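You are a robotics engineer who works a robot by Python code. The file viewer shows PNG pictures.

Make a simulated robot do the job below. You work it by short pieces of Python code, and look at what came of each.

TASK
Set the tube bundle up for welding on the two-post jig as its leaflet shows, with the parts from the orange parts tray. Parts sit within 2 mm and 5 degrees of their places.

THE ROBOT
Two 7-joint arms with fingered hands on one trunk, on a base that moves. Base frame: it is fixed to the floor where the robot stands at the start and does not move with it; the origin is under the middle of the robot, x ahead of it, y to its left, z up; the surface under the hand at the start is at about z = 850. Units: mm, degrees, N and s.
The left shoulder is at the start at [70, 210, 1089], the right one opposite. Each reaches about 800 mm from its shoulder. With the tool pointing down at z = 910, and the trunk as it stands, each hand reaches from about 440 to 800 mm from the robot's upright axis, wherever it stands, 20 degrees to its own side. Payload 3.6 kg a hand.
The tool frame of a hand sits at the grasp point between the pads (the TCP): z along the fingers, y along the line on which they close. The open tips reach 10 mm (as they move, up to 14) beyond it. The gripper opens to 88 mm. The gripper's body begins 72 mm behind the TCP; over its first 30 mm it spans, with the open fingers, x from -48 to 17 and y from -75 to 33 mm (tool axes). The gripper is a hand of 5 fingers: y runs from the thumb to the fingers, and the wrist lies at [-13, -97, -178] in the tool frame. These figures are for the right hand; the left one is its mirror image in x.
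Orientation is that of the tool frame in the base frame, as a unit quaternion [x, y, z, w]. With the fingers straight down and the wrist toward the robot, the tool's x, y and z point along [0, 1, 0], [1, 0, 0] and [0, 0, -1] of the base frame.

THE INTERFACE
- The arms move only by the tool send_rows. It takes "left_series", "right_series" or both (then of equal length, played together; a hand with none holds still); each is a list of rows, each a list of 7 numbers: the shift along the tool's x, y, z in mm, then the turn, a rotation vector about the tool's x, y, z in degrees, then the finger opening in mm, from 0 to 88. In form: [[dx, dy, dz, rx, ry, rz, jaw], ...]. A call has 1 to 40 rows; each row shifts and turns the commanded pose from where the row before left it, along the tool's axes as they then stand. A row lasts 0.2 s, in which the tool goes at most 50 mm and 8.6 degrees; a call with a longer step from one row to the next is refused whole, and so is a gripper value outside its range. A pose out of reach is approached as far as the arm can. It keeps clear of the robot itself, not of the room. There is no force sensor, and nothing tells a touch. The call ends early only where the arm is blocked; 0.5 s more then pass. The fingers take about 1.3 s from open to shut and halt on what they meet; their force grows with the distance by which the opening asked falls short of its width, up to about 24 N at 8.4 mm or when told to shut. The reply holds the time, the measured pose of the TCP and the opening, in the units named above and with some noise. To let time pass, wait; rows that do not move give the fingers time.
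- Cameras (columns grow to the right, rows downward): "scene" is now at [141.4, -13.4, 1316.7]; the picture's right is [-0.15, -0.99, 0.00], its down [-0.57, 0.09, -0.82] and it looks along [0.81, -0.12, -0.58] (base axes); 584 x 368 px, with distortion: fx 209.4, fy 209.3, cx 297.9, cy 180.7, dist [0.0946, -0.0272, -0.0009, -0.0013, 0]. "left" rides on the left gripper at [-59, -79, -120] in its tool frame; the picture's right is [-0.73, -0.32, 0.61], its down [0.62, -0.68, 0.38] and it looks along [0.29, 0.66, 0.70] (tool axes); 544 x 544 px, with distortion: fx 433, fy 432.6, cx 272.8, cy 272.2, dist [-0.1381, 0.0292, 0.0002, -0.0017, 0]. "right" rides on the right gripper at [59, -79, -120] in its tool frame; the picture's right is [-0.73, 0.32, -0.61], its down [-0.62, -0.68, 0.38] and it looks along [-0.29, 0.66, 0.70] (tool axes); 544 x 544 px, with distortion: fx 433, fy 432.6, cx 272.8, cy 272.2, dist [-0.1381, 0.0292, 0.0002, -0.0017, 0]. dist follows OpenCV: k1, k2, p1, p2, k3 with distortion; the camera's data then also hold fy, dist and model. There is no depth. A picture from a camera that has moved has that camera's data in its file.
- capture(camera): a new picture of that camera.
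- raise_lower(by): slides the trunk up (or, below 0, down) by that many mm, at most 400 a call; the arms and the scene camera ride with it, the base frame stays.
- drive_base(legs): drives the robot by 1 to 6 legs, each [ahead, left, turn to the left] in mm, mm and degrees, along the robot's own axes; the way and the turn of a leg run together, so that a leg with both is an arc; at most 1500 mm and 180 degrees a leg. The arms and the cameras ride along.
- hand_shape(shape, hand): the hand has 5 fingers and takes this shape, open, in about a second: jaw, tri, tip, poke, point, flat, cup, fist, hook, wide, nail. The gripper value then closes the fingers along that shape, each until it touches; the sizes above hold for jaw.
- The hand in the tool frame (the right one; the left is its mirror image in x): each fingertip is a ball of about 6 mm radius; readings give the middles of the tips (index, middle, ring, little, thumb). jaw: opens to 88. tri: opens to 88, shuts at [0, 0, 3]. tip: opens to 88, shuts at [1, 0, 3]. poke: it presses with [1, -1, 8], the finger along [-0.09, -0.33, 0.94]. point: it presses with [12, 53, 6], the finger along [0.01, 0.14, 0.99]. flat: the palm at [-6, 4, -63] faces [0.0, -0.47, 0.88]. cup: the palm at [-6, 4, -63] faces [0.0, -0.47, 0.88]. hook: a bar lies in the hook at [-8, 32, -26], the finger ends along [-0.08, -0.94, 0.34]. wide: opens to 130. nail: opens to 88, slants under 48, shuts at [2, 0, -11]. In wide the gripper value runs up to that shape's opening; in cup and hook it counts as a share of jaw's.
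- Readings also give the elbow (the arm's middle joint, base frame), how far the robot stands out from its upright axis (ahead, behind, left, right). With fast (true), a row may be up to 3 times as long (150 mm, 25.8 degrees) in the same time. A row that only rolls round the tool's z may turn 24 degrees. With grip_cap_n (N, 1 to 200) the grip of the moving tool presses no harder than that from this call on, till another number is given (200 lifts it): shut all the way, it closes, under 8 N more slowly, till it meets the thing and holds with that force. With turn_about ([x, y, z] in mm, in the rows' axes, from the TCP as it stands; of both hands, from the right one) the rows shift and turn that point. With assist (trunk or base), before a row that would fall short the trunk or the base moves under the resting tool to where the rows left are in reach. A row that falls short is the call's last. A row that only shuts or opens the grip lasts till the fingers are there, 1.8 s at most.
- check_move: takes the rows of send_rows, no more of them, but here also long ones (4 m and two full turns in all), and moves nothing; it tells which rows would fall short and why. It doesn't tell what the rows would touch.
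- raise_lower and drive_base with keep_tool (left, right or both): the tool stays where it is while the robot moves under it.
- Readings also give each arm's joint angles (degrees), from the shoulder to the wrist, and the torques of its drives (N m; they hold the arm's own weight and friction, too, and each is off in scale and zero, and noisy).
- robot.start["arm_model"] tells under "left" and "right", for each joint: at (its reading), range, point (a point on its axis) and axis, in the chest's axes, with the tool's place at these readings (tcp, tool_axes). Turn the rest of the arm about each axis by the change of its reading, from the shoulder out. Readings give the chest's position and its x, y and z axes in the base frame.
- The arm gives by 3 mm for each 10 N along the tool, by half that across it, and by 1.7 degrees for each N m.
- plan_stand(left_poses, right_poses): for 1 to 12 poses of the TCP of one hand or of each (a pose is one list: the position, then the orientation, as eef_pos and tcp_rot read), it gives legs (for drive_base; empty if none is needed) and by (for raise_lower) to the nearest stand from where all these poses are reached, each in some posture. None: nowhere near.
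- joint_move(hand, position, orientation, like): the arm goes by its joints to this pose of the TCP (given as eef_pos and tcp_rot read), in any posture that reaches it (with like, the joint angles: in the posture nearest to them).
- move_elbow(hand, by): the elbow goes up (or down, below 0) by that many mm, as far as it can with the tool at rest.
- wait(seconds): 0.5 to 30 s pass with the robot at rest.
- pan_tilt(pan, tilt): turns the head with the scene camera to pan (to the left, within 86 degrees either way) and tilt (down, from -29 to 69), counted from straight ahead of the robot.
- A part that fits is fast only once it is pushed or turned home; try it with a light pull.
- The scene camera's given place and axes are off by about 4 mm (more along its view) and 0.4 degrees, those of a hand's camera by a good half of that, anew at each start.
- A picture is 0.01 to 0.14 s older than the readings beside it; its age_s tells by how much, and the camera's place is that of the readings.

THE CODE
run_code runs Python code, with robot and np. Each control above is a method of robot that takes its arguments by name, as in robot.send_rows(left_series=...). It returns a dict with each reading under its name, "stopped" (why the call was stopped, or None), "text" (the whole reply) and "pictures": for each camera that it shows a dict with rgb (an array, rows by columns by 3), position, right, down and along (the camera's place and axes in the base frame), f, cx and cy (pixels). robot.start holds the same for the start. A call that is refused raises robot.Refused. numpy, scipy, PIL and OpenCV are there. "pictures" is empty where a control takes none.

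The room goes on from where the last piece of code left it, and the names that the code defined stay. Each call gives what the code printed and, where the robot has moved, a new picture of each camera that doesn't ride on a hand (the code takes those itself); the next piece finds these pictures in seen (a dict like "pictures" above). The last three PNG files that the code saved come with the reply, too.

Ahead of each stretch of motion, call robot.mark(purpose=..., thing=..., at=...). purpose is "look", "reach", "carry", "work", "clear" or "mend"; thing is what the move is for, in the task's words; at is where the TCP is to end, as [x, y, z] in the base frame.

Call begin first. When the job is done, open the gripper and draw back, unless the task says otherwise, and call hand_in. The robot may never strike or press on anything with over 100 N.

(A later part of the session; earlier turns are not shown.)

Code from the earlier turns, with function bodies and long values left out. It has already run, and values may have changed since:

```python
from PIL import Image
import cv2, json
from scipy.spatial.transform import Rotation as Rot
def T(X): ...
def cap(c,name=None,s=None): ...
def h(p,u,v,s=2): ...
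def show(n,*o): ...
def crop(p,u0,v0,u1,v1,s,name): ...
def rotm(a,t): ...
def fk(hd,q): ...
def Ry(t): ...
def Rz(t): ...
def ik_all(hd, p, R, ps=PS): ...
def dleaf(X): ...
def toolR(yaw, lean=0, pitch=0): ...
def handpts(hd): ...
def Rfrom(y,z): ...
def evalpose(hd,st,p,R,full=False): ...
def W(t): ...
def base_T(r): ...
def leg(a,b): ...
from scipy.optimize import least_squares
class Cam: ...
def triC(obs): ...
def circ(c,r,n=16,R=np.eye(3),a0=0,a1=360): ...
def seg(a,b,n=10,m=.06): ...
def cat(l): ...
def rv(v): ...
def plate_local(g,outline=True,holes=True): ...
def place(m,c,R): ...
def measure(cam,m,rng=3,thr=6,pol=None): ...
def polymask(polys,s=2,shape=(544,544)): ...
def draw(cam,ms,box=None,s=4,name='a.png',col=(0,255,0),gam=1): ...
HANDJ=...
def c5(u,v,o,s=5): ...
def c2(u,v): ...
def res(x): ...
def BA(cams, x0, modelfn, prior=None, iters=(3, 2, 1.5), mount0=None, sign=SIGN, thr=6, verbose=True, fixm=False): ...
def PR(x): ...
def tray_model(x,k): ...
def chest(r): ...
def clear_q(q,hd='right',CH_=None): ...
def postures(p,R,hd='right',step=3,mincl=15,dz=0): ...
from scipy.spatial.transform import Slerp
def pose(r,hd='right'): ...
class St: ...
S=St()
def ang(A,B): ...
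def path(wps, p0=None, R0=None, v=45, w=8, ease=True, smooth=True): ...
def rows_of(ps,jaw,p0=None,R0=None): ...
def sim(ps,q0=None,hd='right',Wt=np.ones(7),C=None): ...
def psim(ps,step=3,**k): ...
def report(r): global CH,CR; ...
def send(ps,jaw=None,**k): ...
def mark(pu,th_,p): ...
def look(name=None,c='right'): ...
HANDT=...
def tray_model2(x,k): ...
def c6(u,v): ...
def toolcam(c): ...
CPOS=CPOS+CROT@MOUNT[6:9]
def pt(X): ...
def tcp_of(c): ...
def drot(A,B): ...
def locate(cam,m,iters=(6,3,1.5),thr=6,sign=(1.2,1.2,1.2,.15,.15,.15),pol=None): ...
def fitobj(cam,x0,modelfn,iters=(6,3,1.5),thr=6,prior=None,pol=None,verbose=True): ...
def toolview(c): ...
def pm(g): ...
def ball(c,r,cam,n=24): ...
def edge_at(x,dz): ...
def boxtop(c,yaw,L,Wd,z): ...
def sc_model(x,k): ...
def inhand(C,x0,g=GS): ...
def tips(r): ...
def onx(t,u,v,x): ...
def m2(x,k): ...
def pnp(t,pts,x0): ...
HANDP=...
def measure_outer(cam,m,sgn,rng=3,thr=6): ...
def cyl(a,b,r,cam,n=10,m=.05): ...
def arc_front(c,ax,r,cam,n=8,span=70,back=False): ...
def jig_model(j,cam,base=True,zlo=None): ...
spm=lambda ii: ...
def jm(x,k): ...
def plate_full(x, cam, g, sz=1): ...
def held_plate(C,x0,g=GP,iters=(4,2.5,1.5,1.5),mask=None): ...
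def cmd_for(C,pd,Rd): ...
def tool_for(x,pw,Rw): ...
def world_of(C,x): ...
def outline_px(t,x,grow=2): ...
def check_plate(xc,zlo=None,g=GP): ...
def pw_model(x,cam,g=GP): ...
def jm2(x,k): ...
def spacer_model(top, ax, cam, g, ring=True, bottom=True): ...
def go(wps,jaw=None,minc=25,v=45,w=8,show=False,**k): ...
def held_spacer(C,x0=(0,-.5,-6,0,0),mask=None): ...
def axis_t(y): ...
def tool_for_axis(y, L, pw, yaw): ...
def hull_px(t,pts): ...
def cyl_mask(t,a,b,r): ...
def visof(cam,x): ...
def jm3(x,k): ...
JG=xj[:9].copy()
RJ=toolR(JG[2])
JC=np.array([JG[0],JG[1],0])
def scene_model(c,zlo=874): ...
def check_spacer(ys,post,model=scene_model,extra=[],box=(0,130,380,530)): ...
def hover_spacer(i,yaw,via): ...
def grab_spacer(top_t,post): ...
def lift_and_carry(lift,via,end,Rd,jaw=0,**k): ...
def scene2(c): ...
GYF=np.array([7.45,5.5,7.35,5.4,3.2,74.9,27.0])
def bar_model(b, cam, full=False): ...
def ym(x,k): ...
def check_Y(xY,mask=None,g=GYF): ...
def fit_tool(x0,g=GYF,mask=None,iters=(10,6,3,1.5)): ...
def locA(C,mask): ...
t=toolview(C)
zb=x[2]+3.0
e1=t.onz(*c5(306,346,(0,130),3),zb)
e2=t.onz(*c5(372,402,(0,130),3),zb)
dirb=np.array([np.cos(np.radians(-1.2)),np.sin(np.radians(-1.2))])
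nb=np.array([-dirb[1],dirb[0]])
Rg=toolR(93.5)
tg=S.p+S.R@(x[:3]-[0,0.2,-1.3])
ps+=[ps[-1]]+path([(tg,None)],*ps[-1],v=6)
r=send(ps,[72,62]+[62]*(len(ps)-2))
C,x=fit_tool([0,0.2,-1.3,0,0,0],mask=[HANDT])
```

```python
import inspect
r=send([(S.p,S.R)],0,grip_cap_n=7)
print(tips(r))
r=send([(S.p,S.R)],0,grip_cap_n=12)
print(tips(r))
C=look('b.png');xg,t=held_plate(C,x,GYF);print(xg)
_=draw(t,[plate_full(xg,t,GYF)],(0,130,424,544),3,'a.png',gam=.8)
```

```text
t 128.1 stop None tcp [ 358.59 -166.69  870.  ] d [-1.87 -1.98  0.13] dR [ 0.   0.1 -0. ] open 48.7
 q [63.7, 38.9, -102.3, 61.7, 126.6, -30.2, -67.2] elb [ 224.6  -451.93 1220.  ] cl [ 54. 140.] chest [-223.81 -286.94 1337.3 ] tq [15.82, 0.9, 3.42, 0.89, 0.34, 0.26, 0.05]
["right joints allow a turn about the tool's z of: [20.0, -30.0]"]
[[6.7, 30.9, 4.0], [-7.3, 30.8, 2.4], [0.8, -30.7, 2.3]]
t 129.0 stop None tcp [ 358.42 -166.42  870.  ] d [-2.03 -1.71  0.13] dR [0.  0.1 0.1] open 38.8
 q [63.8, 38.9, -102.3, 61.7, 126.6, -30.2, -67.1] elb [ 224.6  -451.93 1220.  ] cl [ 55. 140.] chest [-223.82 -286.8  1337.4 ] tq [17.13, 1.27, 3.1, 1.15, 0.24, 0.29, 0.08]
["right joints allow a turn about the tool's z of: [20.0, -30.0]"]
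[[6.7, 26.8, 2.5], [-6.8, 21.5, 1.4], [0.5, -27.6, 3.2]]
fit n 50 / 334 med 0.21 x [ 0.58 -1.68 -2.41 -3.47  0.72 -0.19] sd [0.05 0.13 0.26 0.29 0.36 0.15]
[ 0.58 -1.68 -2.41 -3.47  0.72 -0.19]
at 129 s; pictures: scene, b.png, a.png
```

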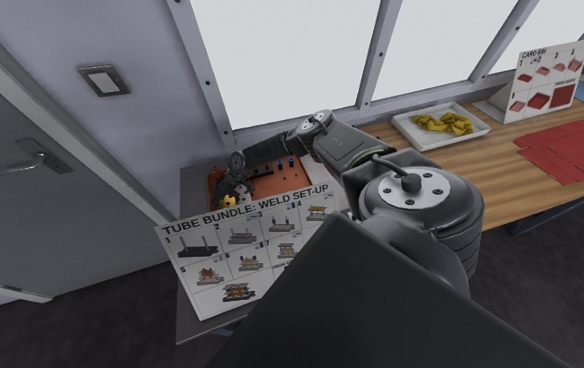

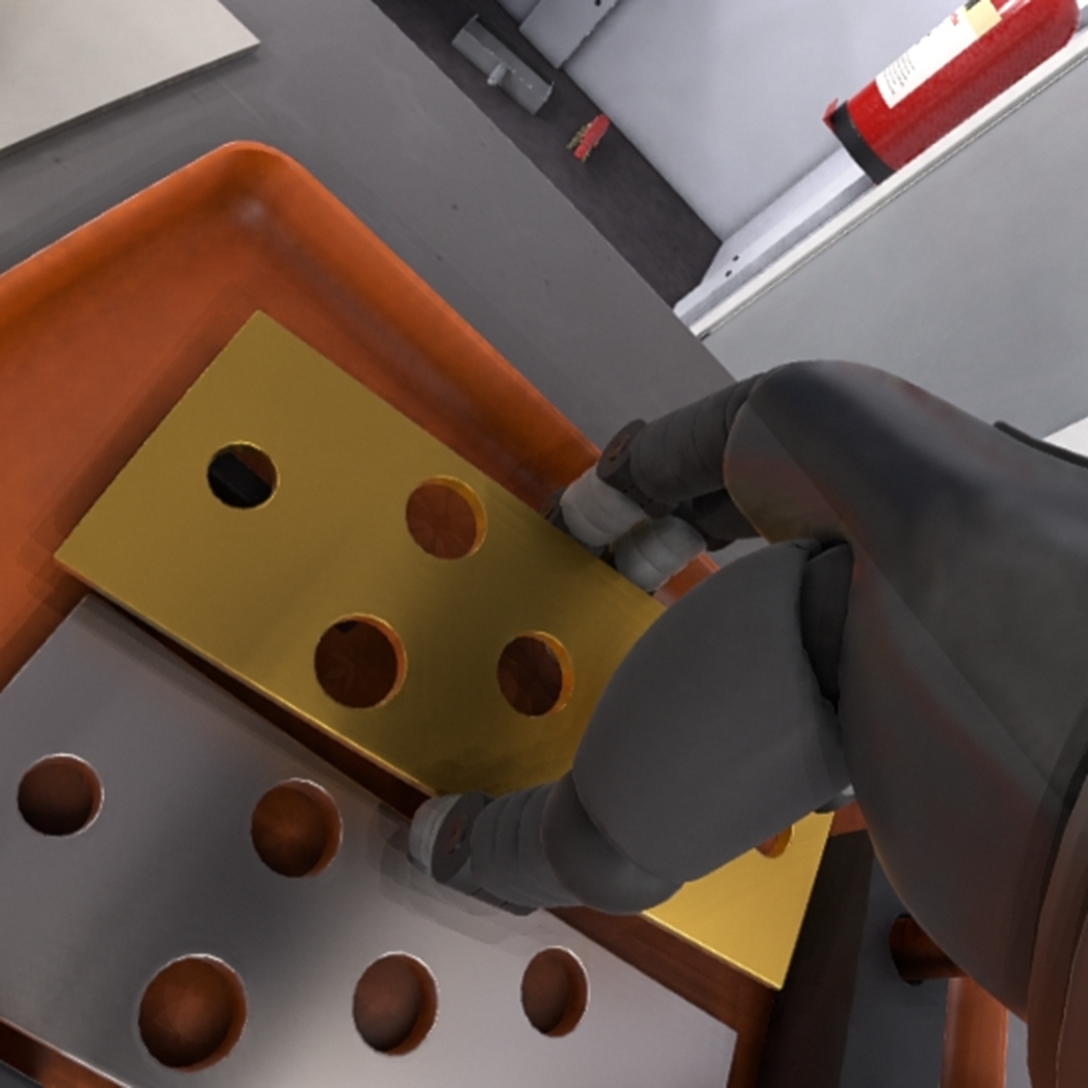

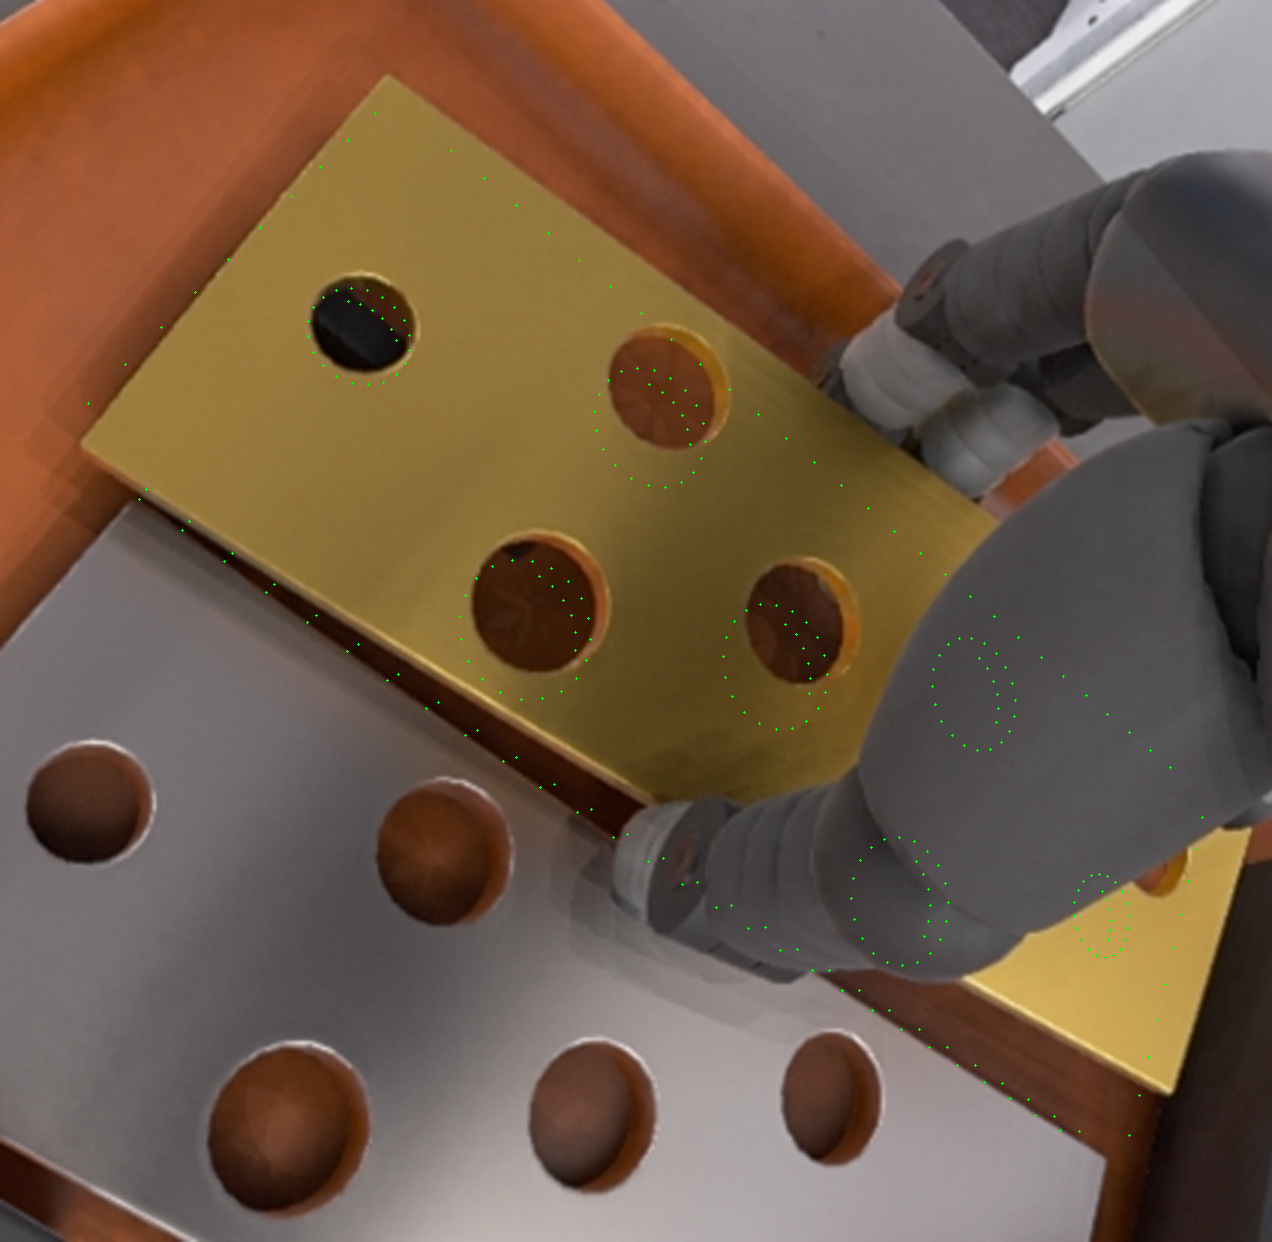

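```python
C=look();t=toolview(C);t.mask=polymask([HANDP]);t.vis=[0,1,0,0]
res=[]
for dy in (0,3,6):
  for dz in (0,-3,-6):
    for dr in (0,-8,-16,8):
        xx=fitobj(t,np.array([0,dy,dz,dr,0,0.]),lambda y:plate_full(y,t,GYF),iters=(10,6,3,1.5),thr=5,verbose=False)
        m=plate_full(xx,t,GYF);a,n,ok=measure(t,m,1.5,5);e=((t.proj(m[0])-a)*n).sum(1);res.append(((ok&(np.abs(e)<.7)).sum(),xx))
res.sort(key=lambda a:-a[0])
for a in res[:5]:print(a)
xg=res[0][1]
_=draw(t,[plate_full(xg,t,GYF)],(0,130,424,544),3,'a.png',gam=.7)
print(robot.wait(seconds=.5)['right_fingertips'])
```

```text
(np.int64(163), array([  1.4 ,   3.16,  -6.01, -12.72,  -4.06,  -3.11]))
(np.int64(163), array([  1.4 ,   3.16,  -6.01, -12.73,  -4.06,  -3.11]))
(np.int64(163), array([  1.4 ,   3.16,  -6.01, -12.73,  -4.06,  -3.11]))
(np.int64(163), array([  1.4 ,   3.16,  -6.01, -12.73,  -4.06,  -3.11]))
(np.int64(163), array([  1.4 ,   3.16,  -6.01, -12.73,  -4.06,  -3.11]))
[[6.7, 26.8, 2.5], [-6.8, 21.5, 1.4], [-20.4, -3.7, -55.0], [-31.2, -4.3, -58.6], [0.5, -27.6, 3.2]]
at 129 s; pictures: scene, a.png
```

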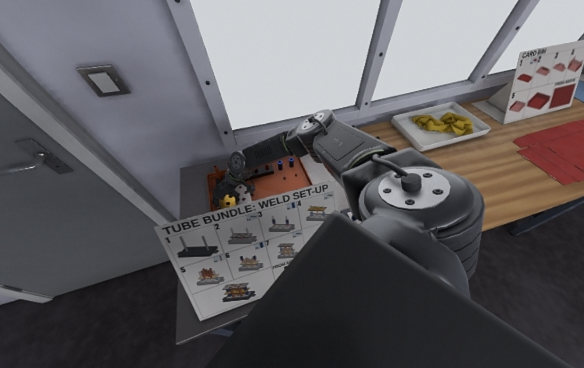

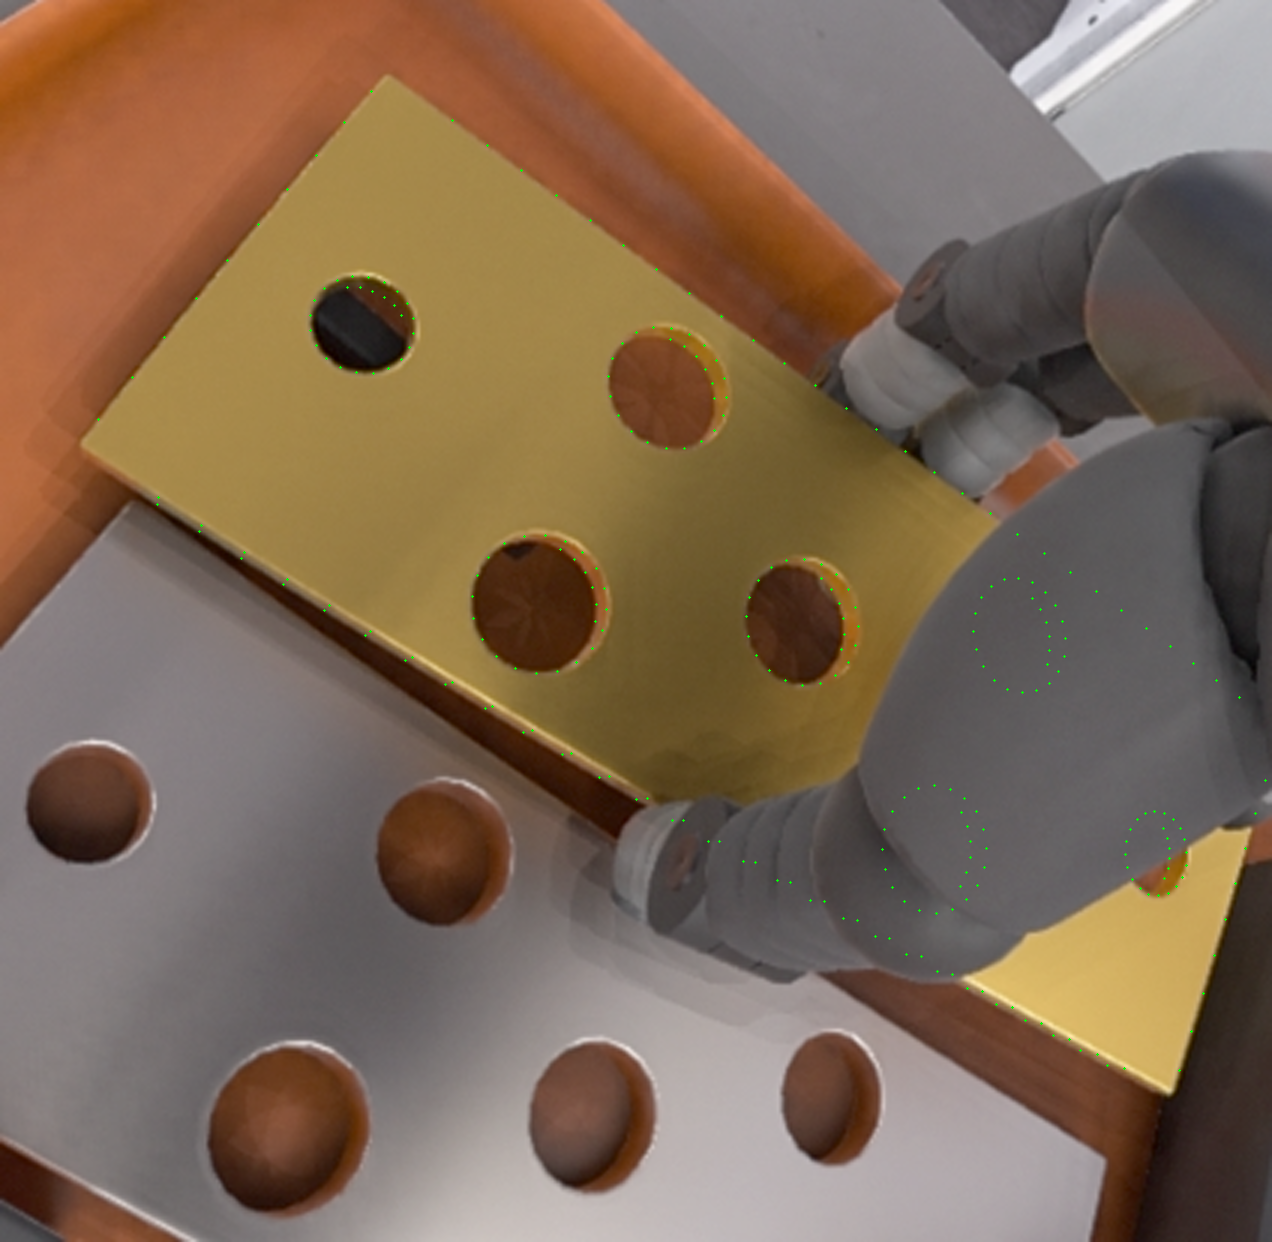

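```python
mark('carry','yellow baffle',JC+[0,0,912.])
r=go([(S.p+[0,0,25],None)],0,v=9)
print(tips(r))
C=look();xg2,t=held_plate(C,xg,GYF,iters=(8,4,2.5,1.5));print(xg2)
_=draw(t,[plate_full(xg2,t,GYF)],(0,130,424,544),3,'a.png',gam=.7)
print(JC)
```

```text
t 130.6 stop None tcp [ 358.84 -167.17  895.3 ] d [-1.62 -2.46  0.43] dR [0.  0.1 0.1] open 38.7
 q [67.5, 41.6, -104.2, 67.2, 123.7, -30.1, -61.9] elb [ 232.98 -464.93 1235.8 ] cl [ 70. 128.] chest [-223.59 -287.   1337.3 ] tq [17.8, 1.32, 3.91, 1.11, 0.33, 0.28, 0.07]
["right joints allow a turn about the tool's z of: [10.0, -40.0]"]
[[6.7, 26.8, 2.5], [-6.8, 21.5, 1.4], [0.5, -27.6, 3.2]]
fit n 168 / 334 med 0.12 x [  1.59   3.19  -6.19 -12.79  -6.51  -2.92] sd [0.02 0.04 0.05 0.13 0.06 0.04]
[  1.59   3.19  -6.19 -12.79  -6.51  -2.92]
[ 161.47 -637.15    0.  ]
at 131 s; pictures: scene, a.png
```

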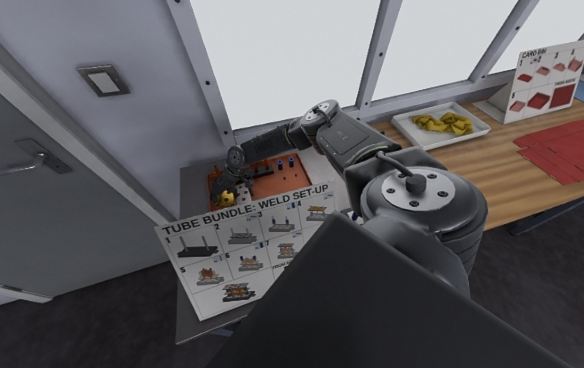

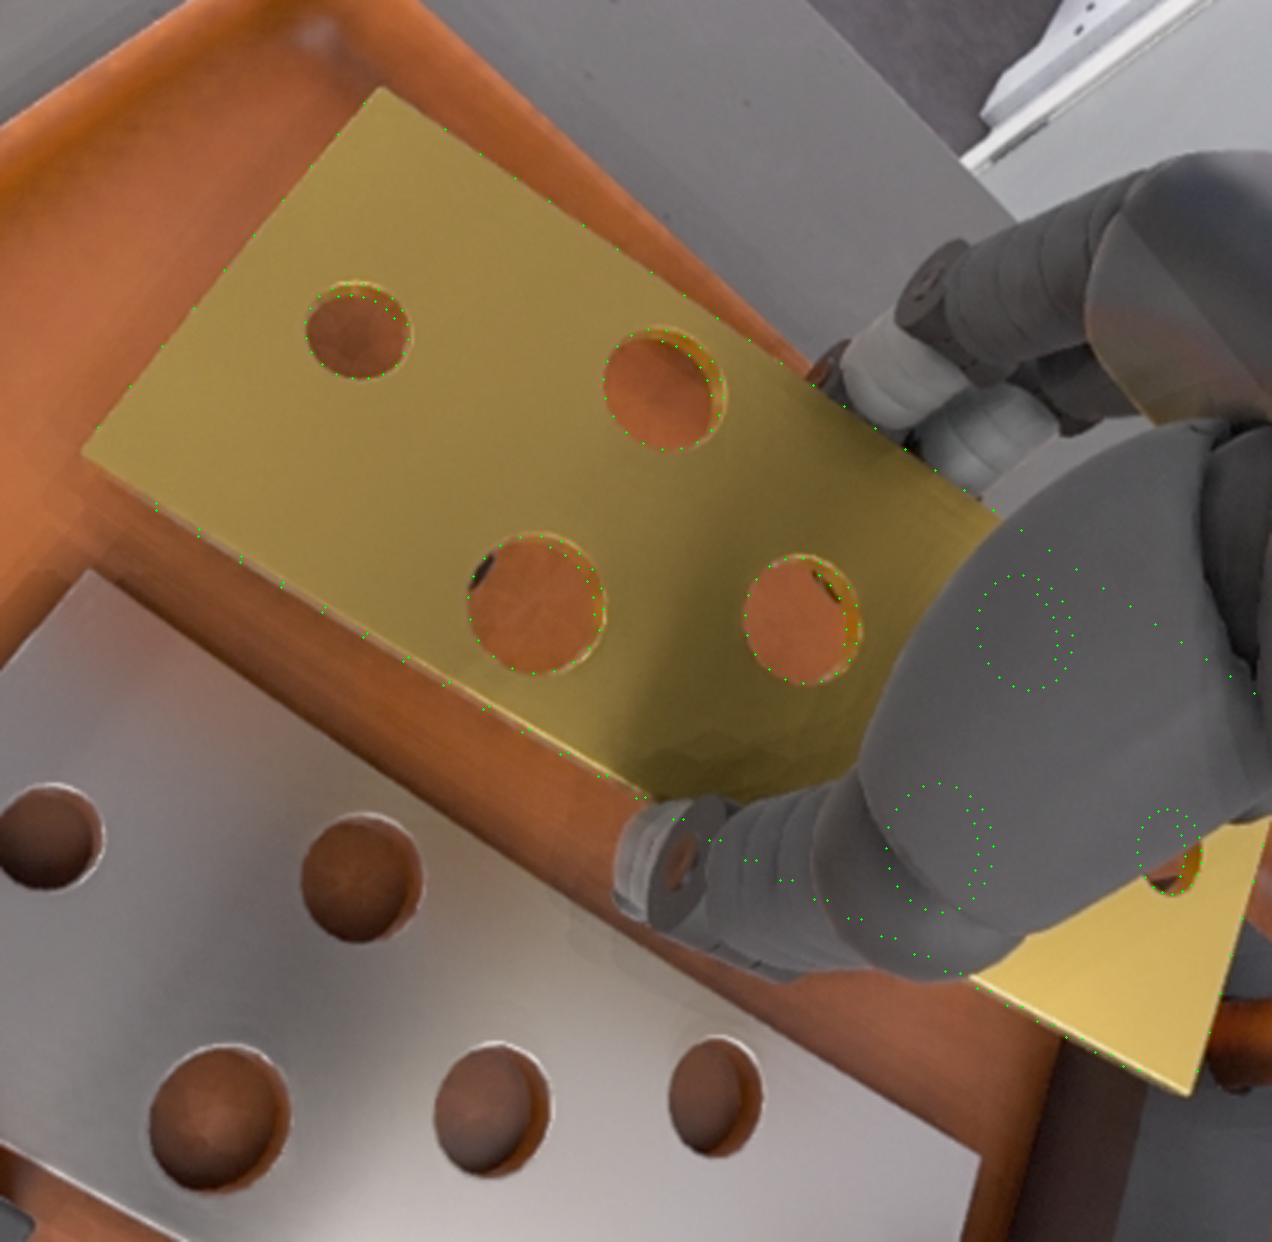

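```python
xc=xg2
pH,RH=tool_for(xc,JC+[22,0,1012],RJ);print(pH,drot(RH,toolR(0)))
pE,RE=tool_for(xc,JC+[0,0,914.5],RJ)
pT_,_=tool_for(xc,JC+[0,0,989.5],RJ)
sl=Slerp([0,1],Rot.from_matrix([S.R,RH]))
o3=np.array([3,1.5,0])
wps=[((356,-215,945),sl(.06).as_matrix()),((362,-330,990),sl(.25).as_matrix()),((320,-550,1015),sl(.65).as_matrix()),((270,-625,1022),sl(.88).as_matrix()),(pH+o3,RH)]
ps=path(wps,v=40,w=7);print(len(ps))
ps2=ps+path([(pT_+o3,RH),(pE+o3,RH)],p0=pH+o3,R0=RH,v=20)
psim(ps2,2)
# plate corners along the way
for p,R in ps[::2]:
    cs=np.array([p+R@(xc[:3]+PR(xc)@[a,b,3]) for a in(75,-75) for b in(27,-27)]);print(np.round(p),'u',np.round([cs[:,0].min(),cs[:,0].max()]),'v',np.round([cs[:,1].min(),cs[:,1].max()]),'zmin',np.round(cs[:,2].min()),'cam',np.round(p+R@CPOS),'wrist',np.round(p+R@[-13,-97,-178]))
```

```text
[ 178.9  -637.95 1006.56] [ 6.13 12.97 -2.45]
18
0 [ 359. -177.  910.] [  70.   44. -106.   71.  123.  -30.  -58.] err 0.0 cl [ 80. 121.] elb [ 236. -475. 1247.]
2 [ 357. -236.  957.] [  80.   57. -114.   87.  116.  -27.  -43.] err 0.0 cl [103.  90.] elb [ 230. -540. 1293.]
4 [ 361. -308.  985.] [  87.   70. -119.   95.  110.  -27.  -32.] err 0.0 cl [109.  81.] elb [ 202. -599. 1317.]
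6 [ 359. -383.  998.] [  92.   83. -121.  101.  103.  -29.  -22.] err 0.0 cl [105.  73.] elb [ 158. -652. 1324.]
8 [ 346. -459. 1007.] [  94.   96. -121.  104.   97.  -33.  -14.] err 0.0 cl [108.  61.] elb [ 103. -694. 1322.]
10 [ 326. -531. 1013.] [  93.  108. -118.  106.   93.  -37.   -8.] err 0.0 cl [125.  59.] elb [  46. -720. 1320.]
12 [ 304. -589. 1019.] [  91.  117. -115.  108.   88.  -39.    1.] err 0.0 cl [146.  77.] elb [  -0. -732. 1324.]
14 [ 268. -626. 1022.] [  88.  125. -113.  113.   81.  -40.   15.] err 0.0 cl [157.  86.] elb [ -45. -737. 1332.]
16 [ 193. -636. 1009.] [  85.  137. -117.  124.   68.  -39.   29.] err 0.0 cl [152.  84.] elb [-111. -733. 1341.]
18 [ 174. -636. 1001.] [  85.  140. -120.  125.   65.  -38.   30.] err 0.0 cl [153.  88.] elb [-126. -729. 1341.]
20 [ 160. -636.  970.] [  89.  141. -127.  124.   59.  -35.   31.] err 0.0 cl [148.  86.] elb [-131. -728. 1325.]
22 [ 160. -636.  933.] [  94.  139. -135.  119.   54.  -32.   33.] err 0.0 cl [140.  78.] elb [-123. -728. 1300.]
24 [ 160. -636.  909.] [  99.  138. -140.  115.   51.  -31.   33.] err 0.1 cl [136.  75.] elb [-117. -726. 1283.]
min clearance [80. 56.] max err 0.1
[ 359. -177.  910.] u [280. 434.] v [-204. -141.] zmin 899.0 cam [ 304. -259. 1032.] wrist [ 376. -273. 1088.]
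[ 357. -236.  957.] u [280. 432.] v [-264. -201.] zmin 948.0 cam [ 293. -310. 1081.] wrist [ 364. -333. 1136.]
[ 361. -308.  985.] u [283. 440.] v [-348. -259.] zmin 978.0 cam [ 289. -367. 1112.] wrist [ 356. -402. 1165.]
[ 359. -383.  998.] u [281. 438.] v [-437. -322.] zmin 995.0 cam [ 280. -424. 1129.] wrist [ 340. -473. 1180.]
[ 346. -459. 1007.] u [273. 423.] v [-523. -387.] zmin 1005.0 cam [ 265. -481. 1140.] wrist [ 315. -541. 1190.]
[ 326. -531. 1013.] u [262. 397.] v [-604. -452.] zmin 1013.0 cam [ 248. -533. 1150.] wrist [ 285. -602. 1199.]
[ 304. -589. 1019.] u [252. 363.] v [-665. -507.] zmin 1019.0 cam [ 232. -571. 1158.] wrist [ 254. -646. 1207.]
[ 268. -626. 1022.] u [231. 313.] v [-703. -545.] zmin 1023.0 cam [ 207. -591. 1163.] wrist [ 213. -668. 1213.]
[ 193. -636. 1009.] u [169. 227.] v [-711. -560.] zmin 1011.0 cam [ 143. -591. 1151.] wrist [ 138. -667. 1202.]
at 131 s; pictures: none, as the robot has not moved
```

```python
r=go(wps,0,v=40,w=7)
print(tips(r))
C=look();xc,t=held_plate(C,xc,GYF,iters=(10,6,4,2.5,1.5))
C,xc=check_plate(xc,zlo=915,g=GYF)
```

```text
t 134.8 stop None tcp [ 179.44 -639.54 1008.  ] d [-2.46 -3.09  1.44] dR [-0.3 -0.   0.1] open 10.9
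 q [81.2, 138.5, -117.7, 125.3, 66.1, -35.2, 31.8] elb [-119.58 -729.75 1356.6 ] cl [157.  90.] chest [-224.06 -288.17 1338.1 ] tq [-6.65, 1.21, 3.33, 1.81, 0.03, 0.41, 0.0]
["right joints allow a turn about the tool's z of: [190.0, -10.0]"]
[[6.4, 11.0, 2.9], [-6.4, 10.9, 3.0], [-0.1, -8.3, 1.1]]
fit n 57 / 334 med 0.22 x [ -2.71   6.64  -6.42 -22.95 -14.36  -1.54] sd [0.16 0.17 0.31 0.48 0.51 0.19]
fit n 43 / 334 med 0.23 x [ -3.62   7.5   -5.07 -21.7  -11.89  -1.81] sd [0.17 0.17 0.31 0.45 0.57 0.18]
locate n 74 med 0.17 d [-0.32 -2.08 -0.45 -0.38 -0.25 -0.18] | tcp [ 178.27 -638.08 1008.06] off [-3.63 -1.63  1.5 ] [-0.28  0.44  0.09]
plate [  25.06   -5.28 1010.87] rot [-5.9  -8.36 -0.83]
  hole-post [  26.74   -5.86 1002.26]
  hole-post [  24.11   -5.22 1014.56]
at 135 s; pictures: scene, a.png
```

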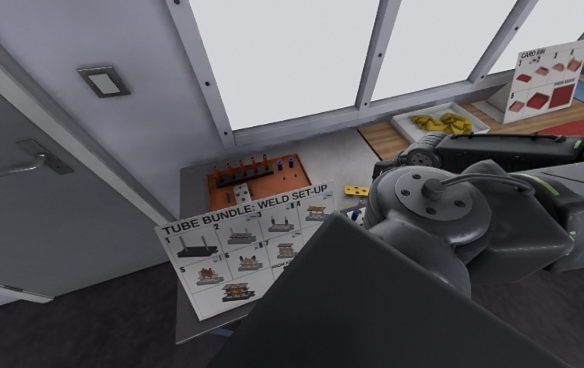

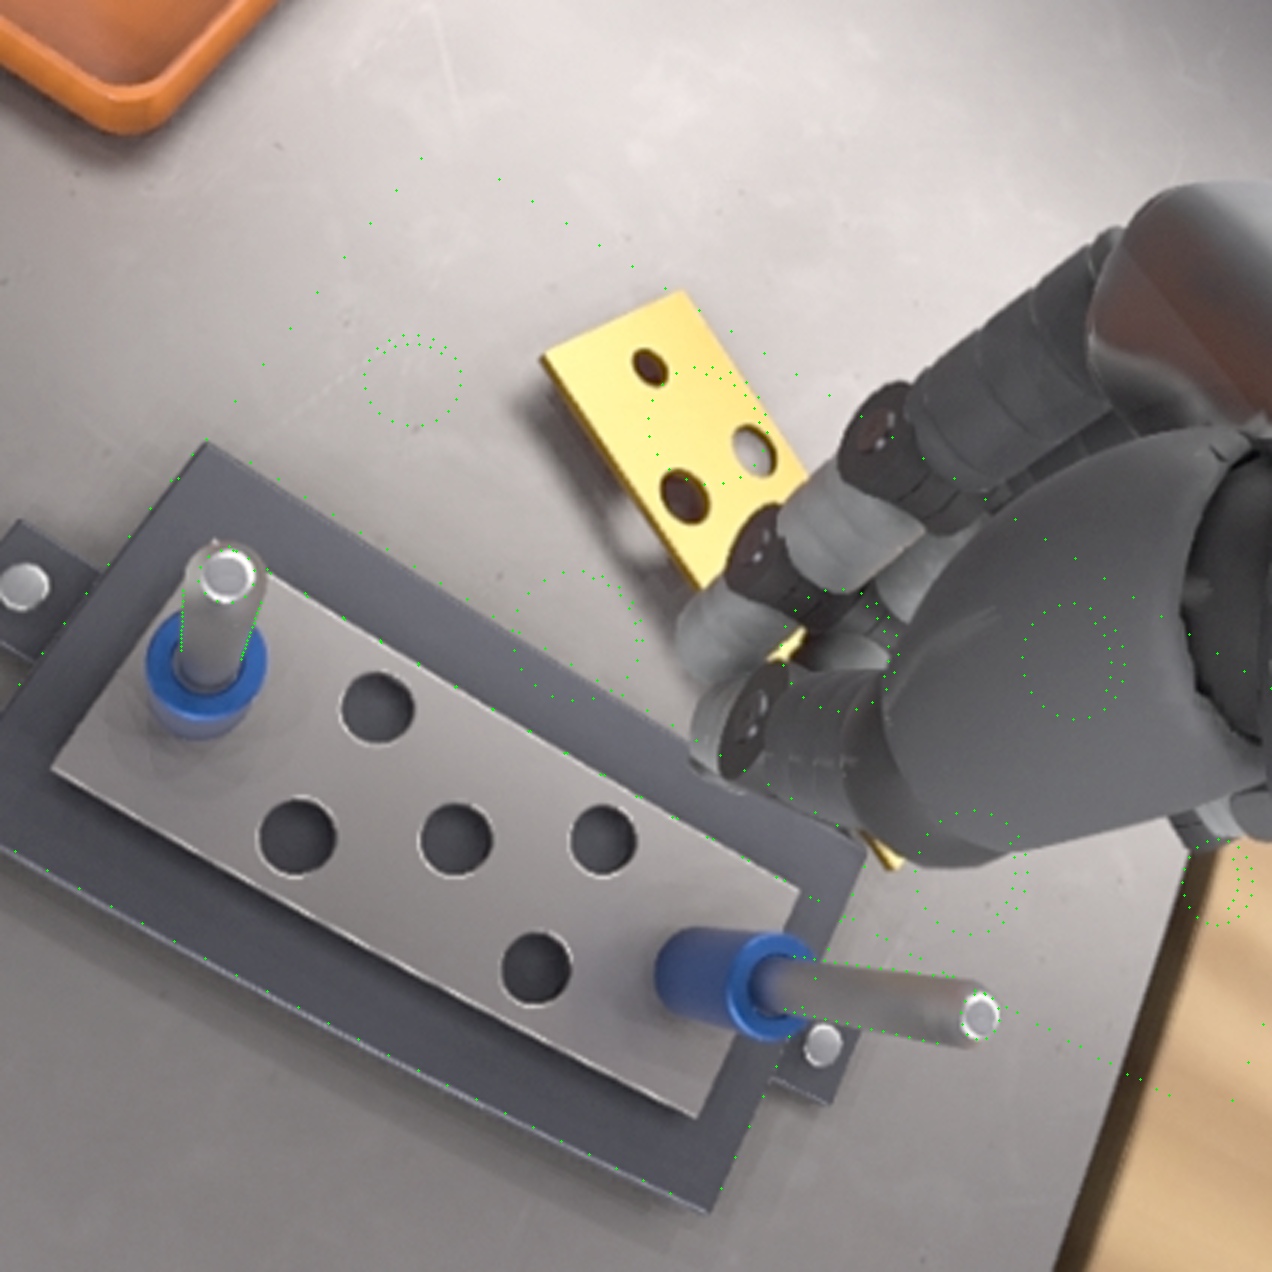

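```python
r=robot.wait(seconds=.5);report(r)
C=look('b.png')
sc=look(None,'scene') if False else robot.capture(camera='scene')['pictures']['scene']
im=sc['rgb'][140:240,300:440];Image.fromarray(cv2.resize(im,None,fx=8,fy=8,interpolation=cv2.INTER_CUBIC)).save('c.png')
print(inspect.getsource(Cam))
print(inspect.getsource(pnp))
```

```text
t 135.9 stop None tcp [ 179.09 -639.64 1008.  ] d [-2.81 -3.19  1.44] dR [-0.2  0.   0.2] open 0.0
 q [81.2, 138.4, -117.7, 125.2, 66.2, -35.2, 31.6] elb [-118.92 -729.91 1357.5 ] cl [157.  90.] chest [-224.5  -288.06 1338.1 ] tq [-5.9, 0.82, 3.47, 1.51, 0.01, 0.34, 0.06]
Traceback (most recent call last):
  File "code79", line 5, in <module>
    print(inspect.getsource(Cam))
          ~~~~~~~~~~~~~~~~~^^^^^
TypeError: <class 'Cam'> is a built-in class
at 136 s; pictures: scene, b.png, c.png
```

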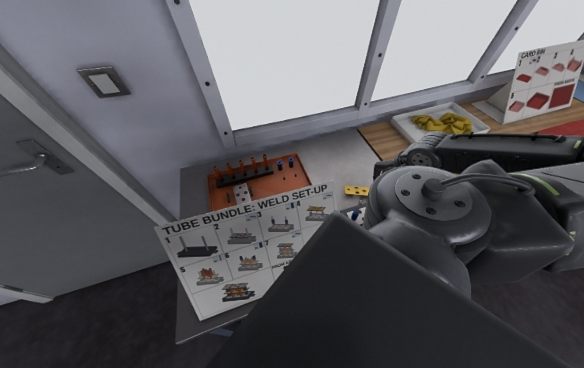

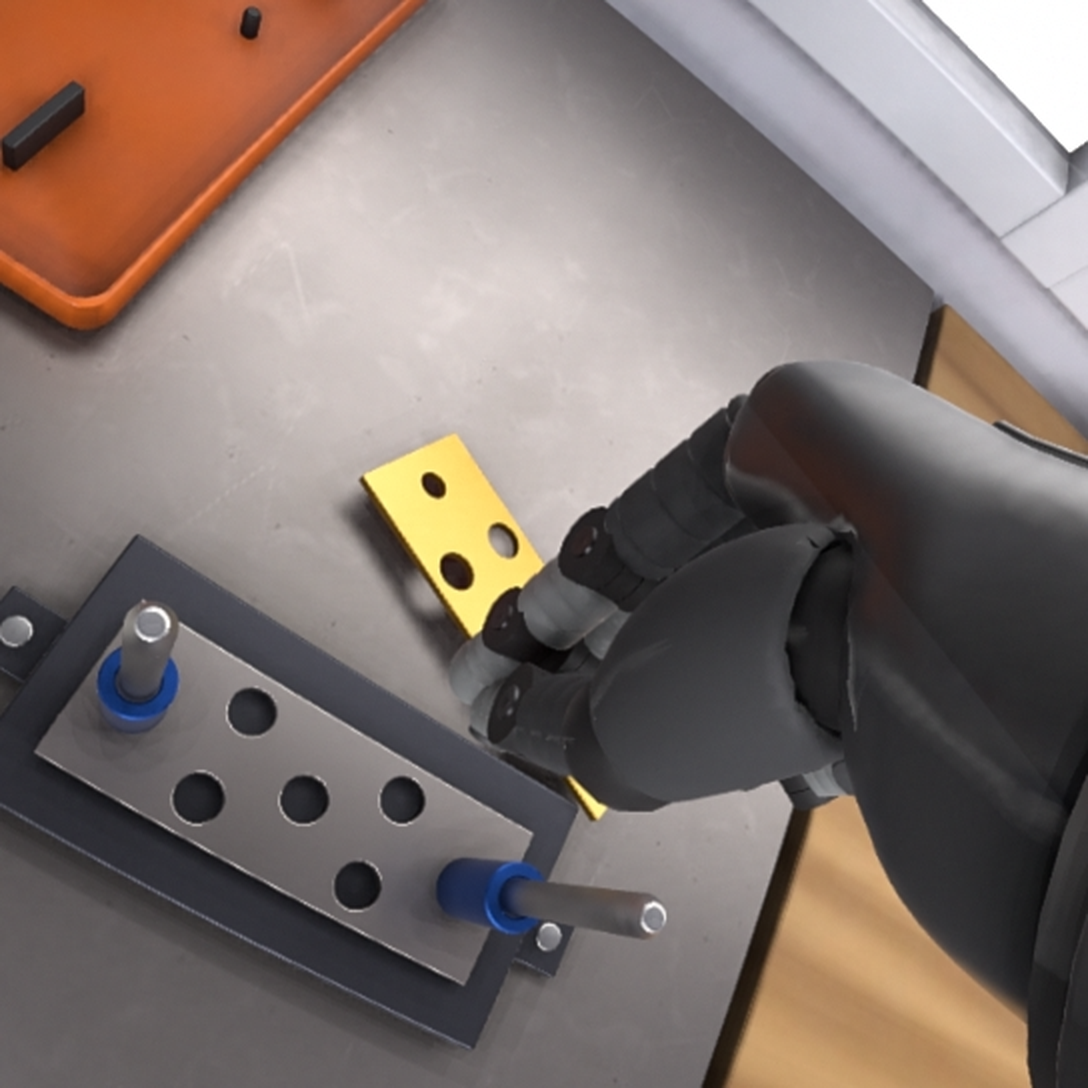

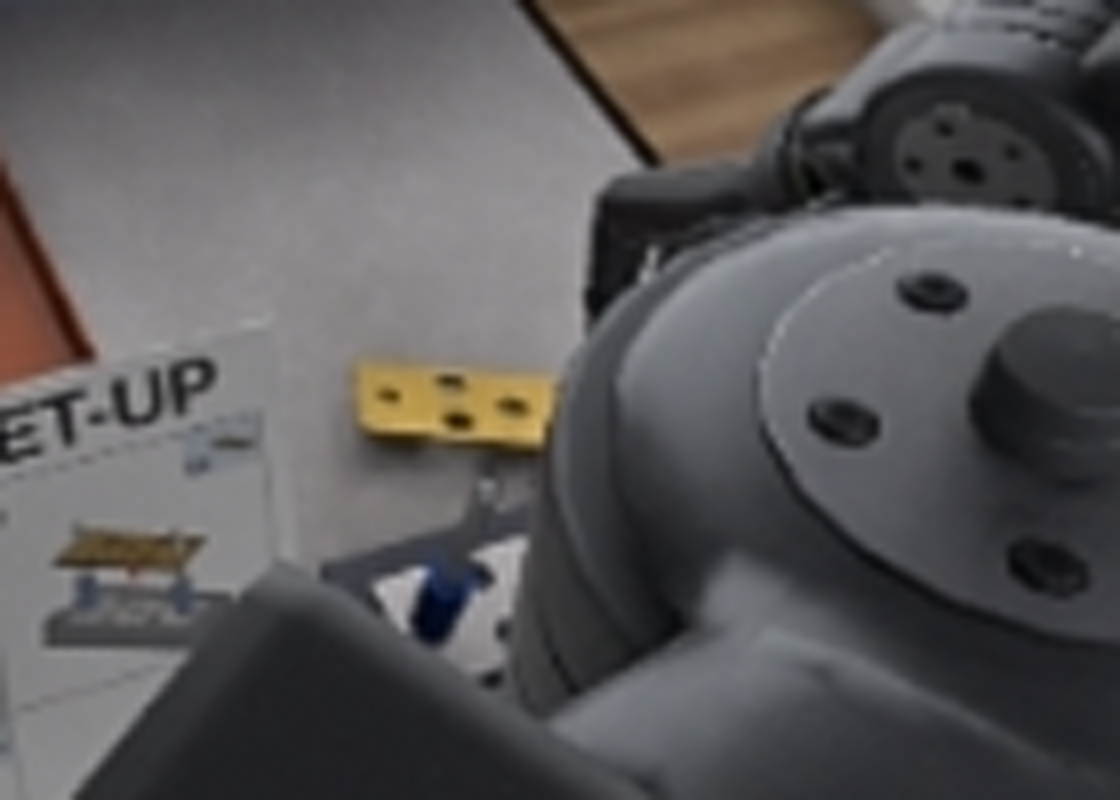

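```python
print(JG)
print([k for k in dir(Cam) if not k.startswith('__')])
_=draw(C,[],(150,200,330,430),6,'a.png',gam=.7)
```

```text
[ 161.47 -637.15    0.46  864.31   89.94   44.74    4.93  982.62    3.32]
['adj', 'onz', 'pc', 'proj', 'ray']
at 136 s; pictures: a.png
```

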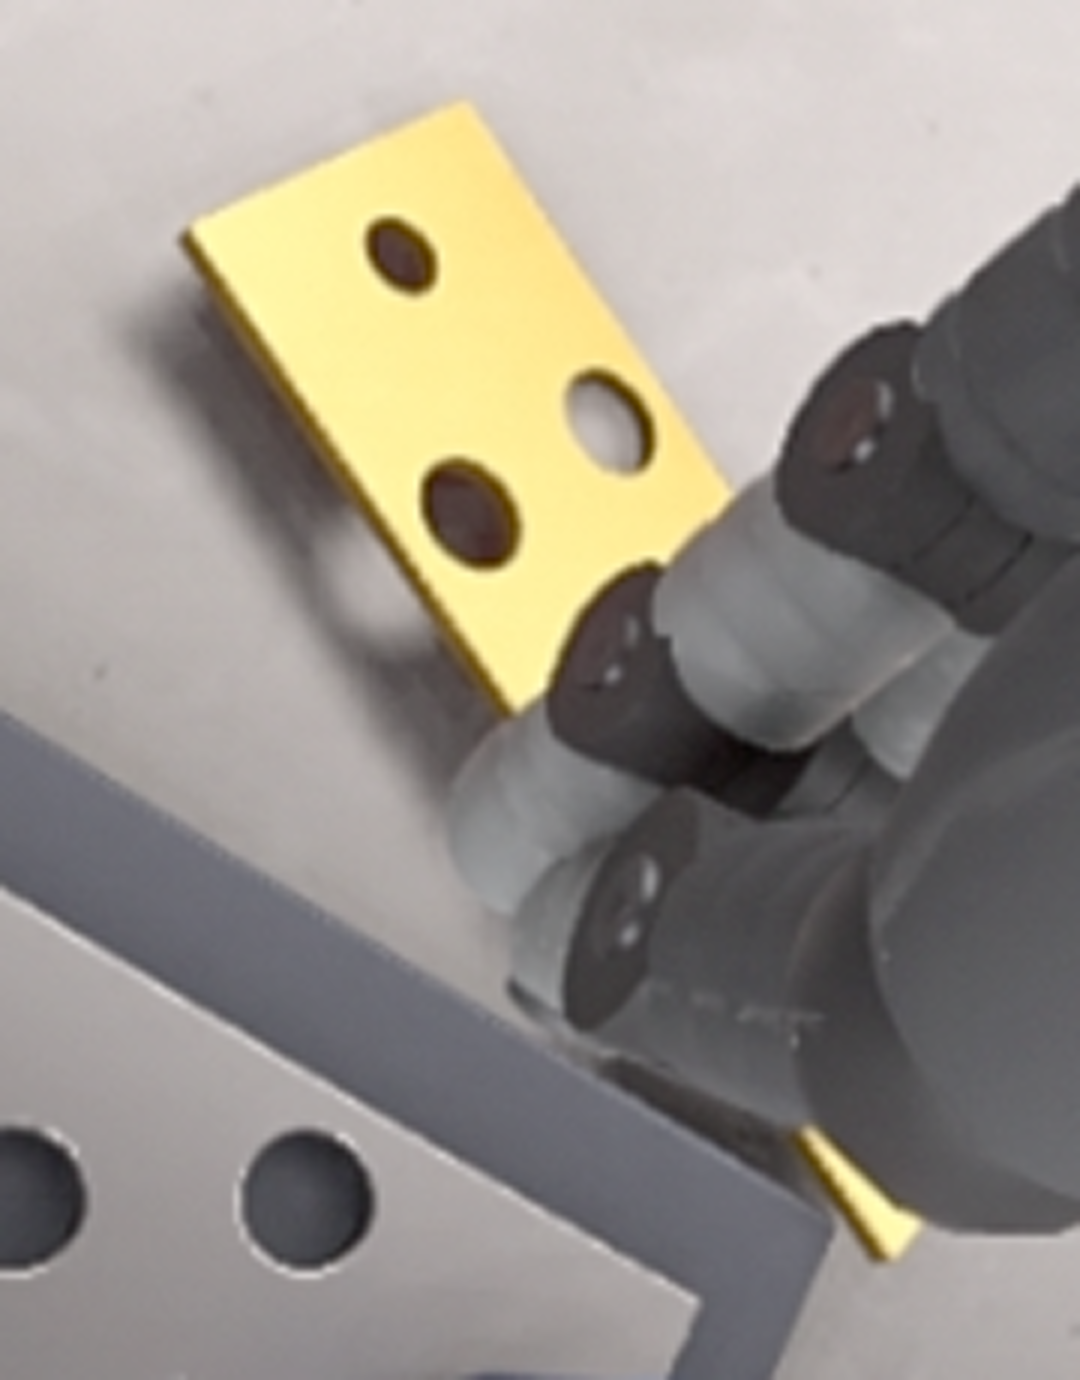

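```python
HSH=[(222,350),(226,332),(242,318),(246,298),(258,293),(262,290),(280,278),(280,262),(296,252),(304,252),(365,196),(390,178),(544,200),(544,544),(490,480),(420,402),(398,404),(392,392),(318,407),(300,402),(282,388),(238,368)]
C=look();C.mask=polymask([HSH])
def jig2(c,zlo=915):
    c.vis=[0,0,0,0]
    return cat([jig_model(JG,c,zlo=zlo)])
locate(C,jig2,thr=4,iters=(6,3,2,1.5))
px=lambda a,b:np.array([(a+.5)/6-.5+150,(b+.5)/6-.5+200])
Xl=np.array([(-27,75,0),(27,75,0),(-27,-75,0),(0,60,0),(15,28,0),(-15,28,0)],float)
uv=np.array([px(192,228),px(468,98),px(890,1255),px(402,256),px(610,422),px(471,513)])
for r0 in(0,20,-20):
    s=least_squares(lambda x:(C.proj(Xl@PR(x).T+x[:3])-uv).ravel(),[260,-660,860,0,r0,-20]);print(s.x,np.abs(s.fun).max())
xs=s.x
print(np.array([(-27,75,0),(27,75,0),(-27,-75,0),(27,-75,0)])@PR(xs).T+xs[:3])
```

```text
locate n 141 med 0.17 d [-1.15 -0.88 -0.99  0.02  0.04 -0.07] | tcp [ 178.03 -637.96 1008.25] off [-3.87 -1.51  1.69] [-0.28 -0.07  0.1 ]
[ 260.01 -675.45  858.38    0.31   17.46  -23.88] 0.20847099715891204
[ 260.01 -675.45  858.38    0.31   17.46  -23.88] 0.2084704632648311
[ 260.01 -675.45  858.38    0.31   17.46  -23.88] 0.20847134681216062
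[[ 266.87 -596.49  866.88]
 [ 313.99 -617.3   850.68]
 [ 206.04 -733.59  866.09]
 [ 253.16 -754.41  849.89]]
at 136 s; pictures: none, as the robot has not moved
```

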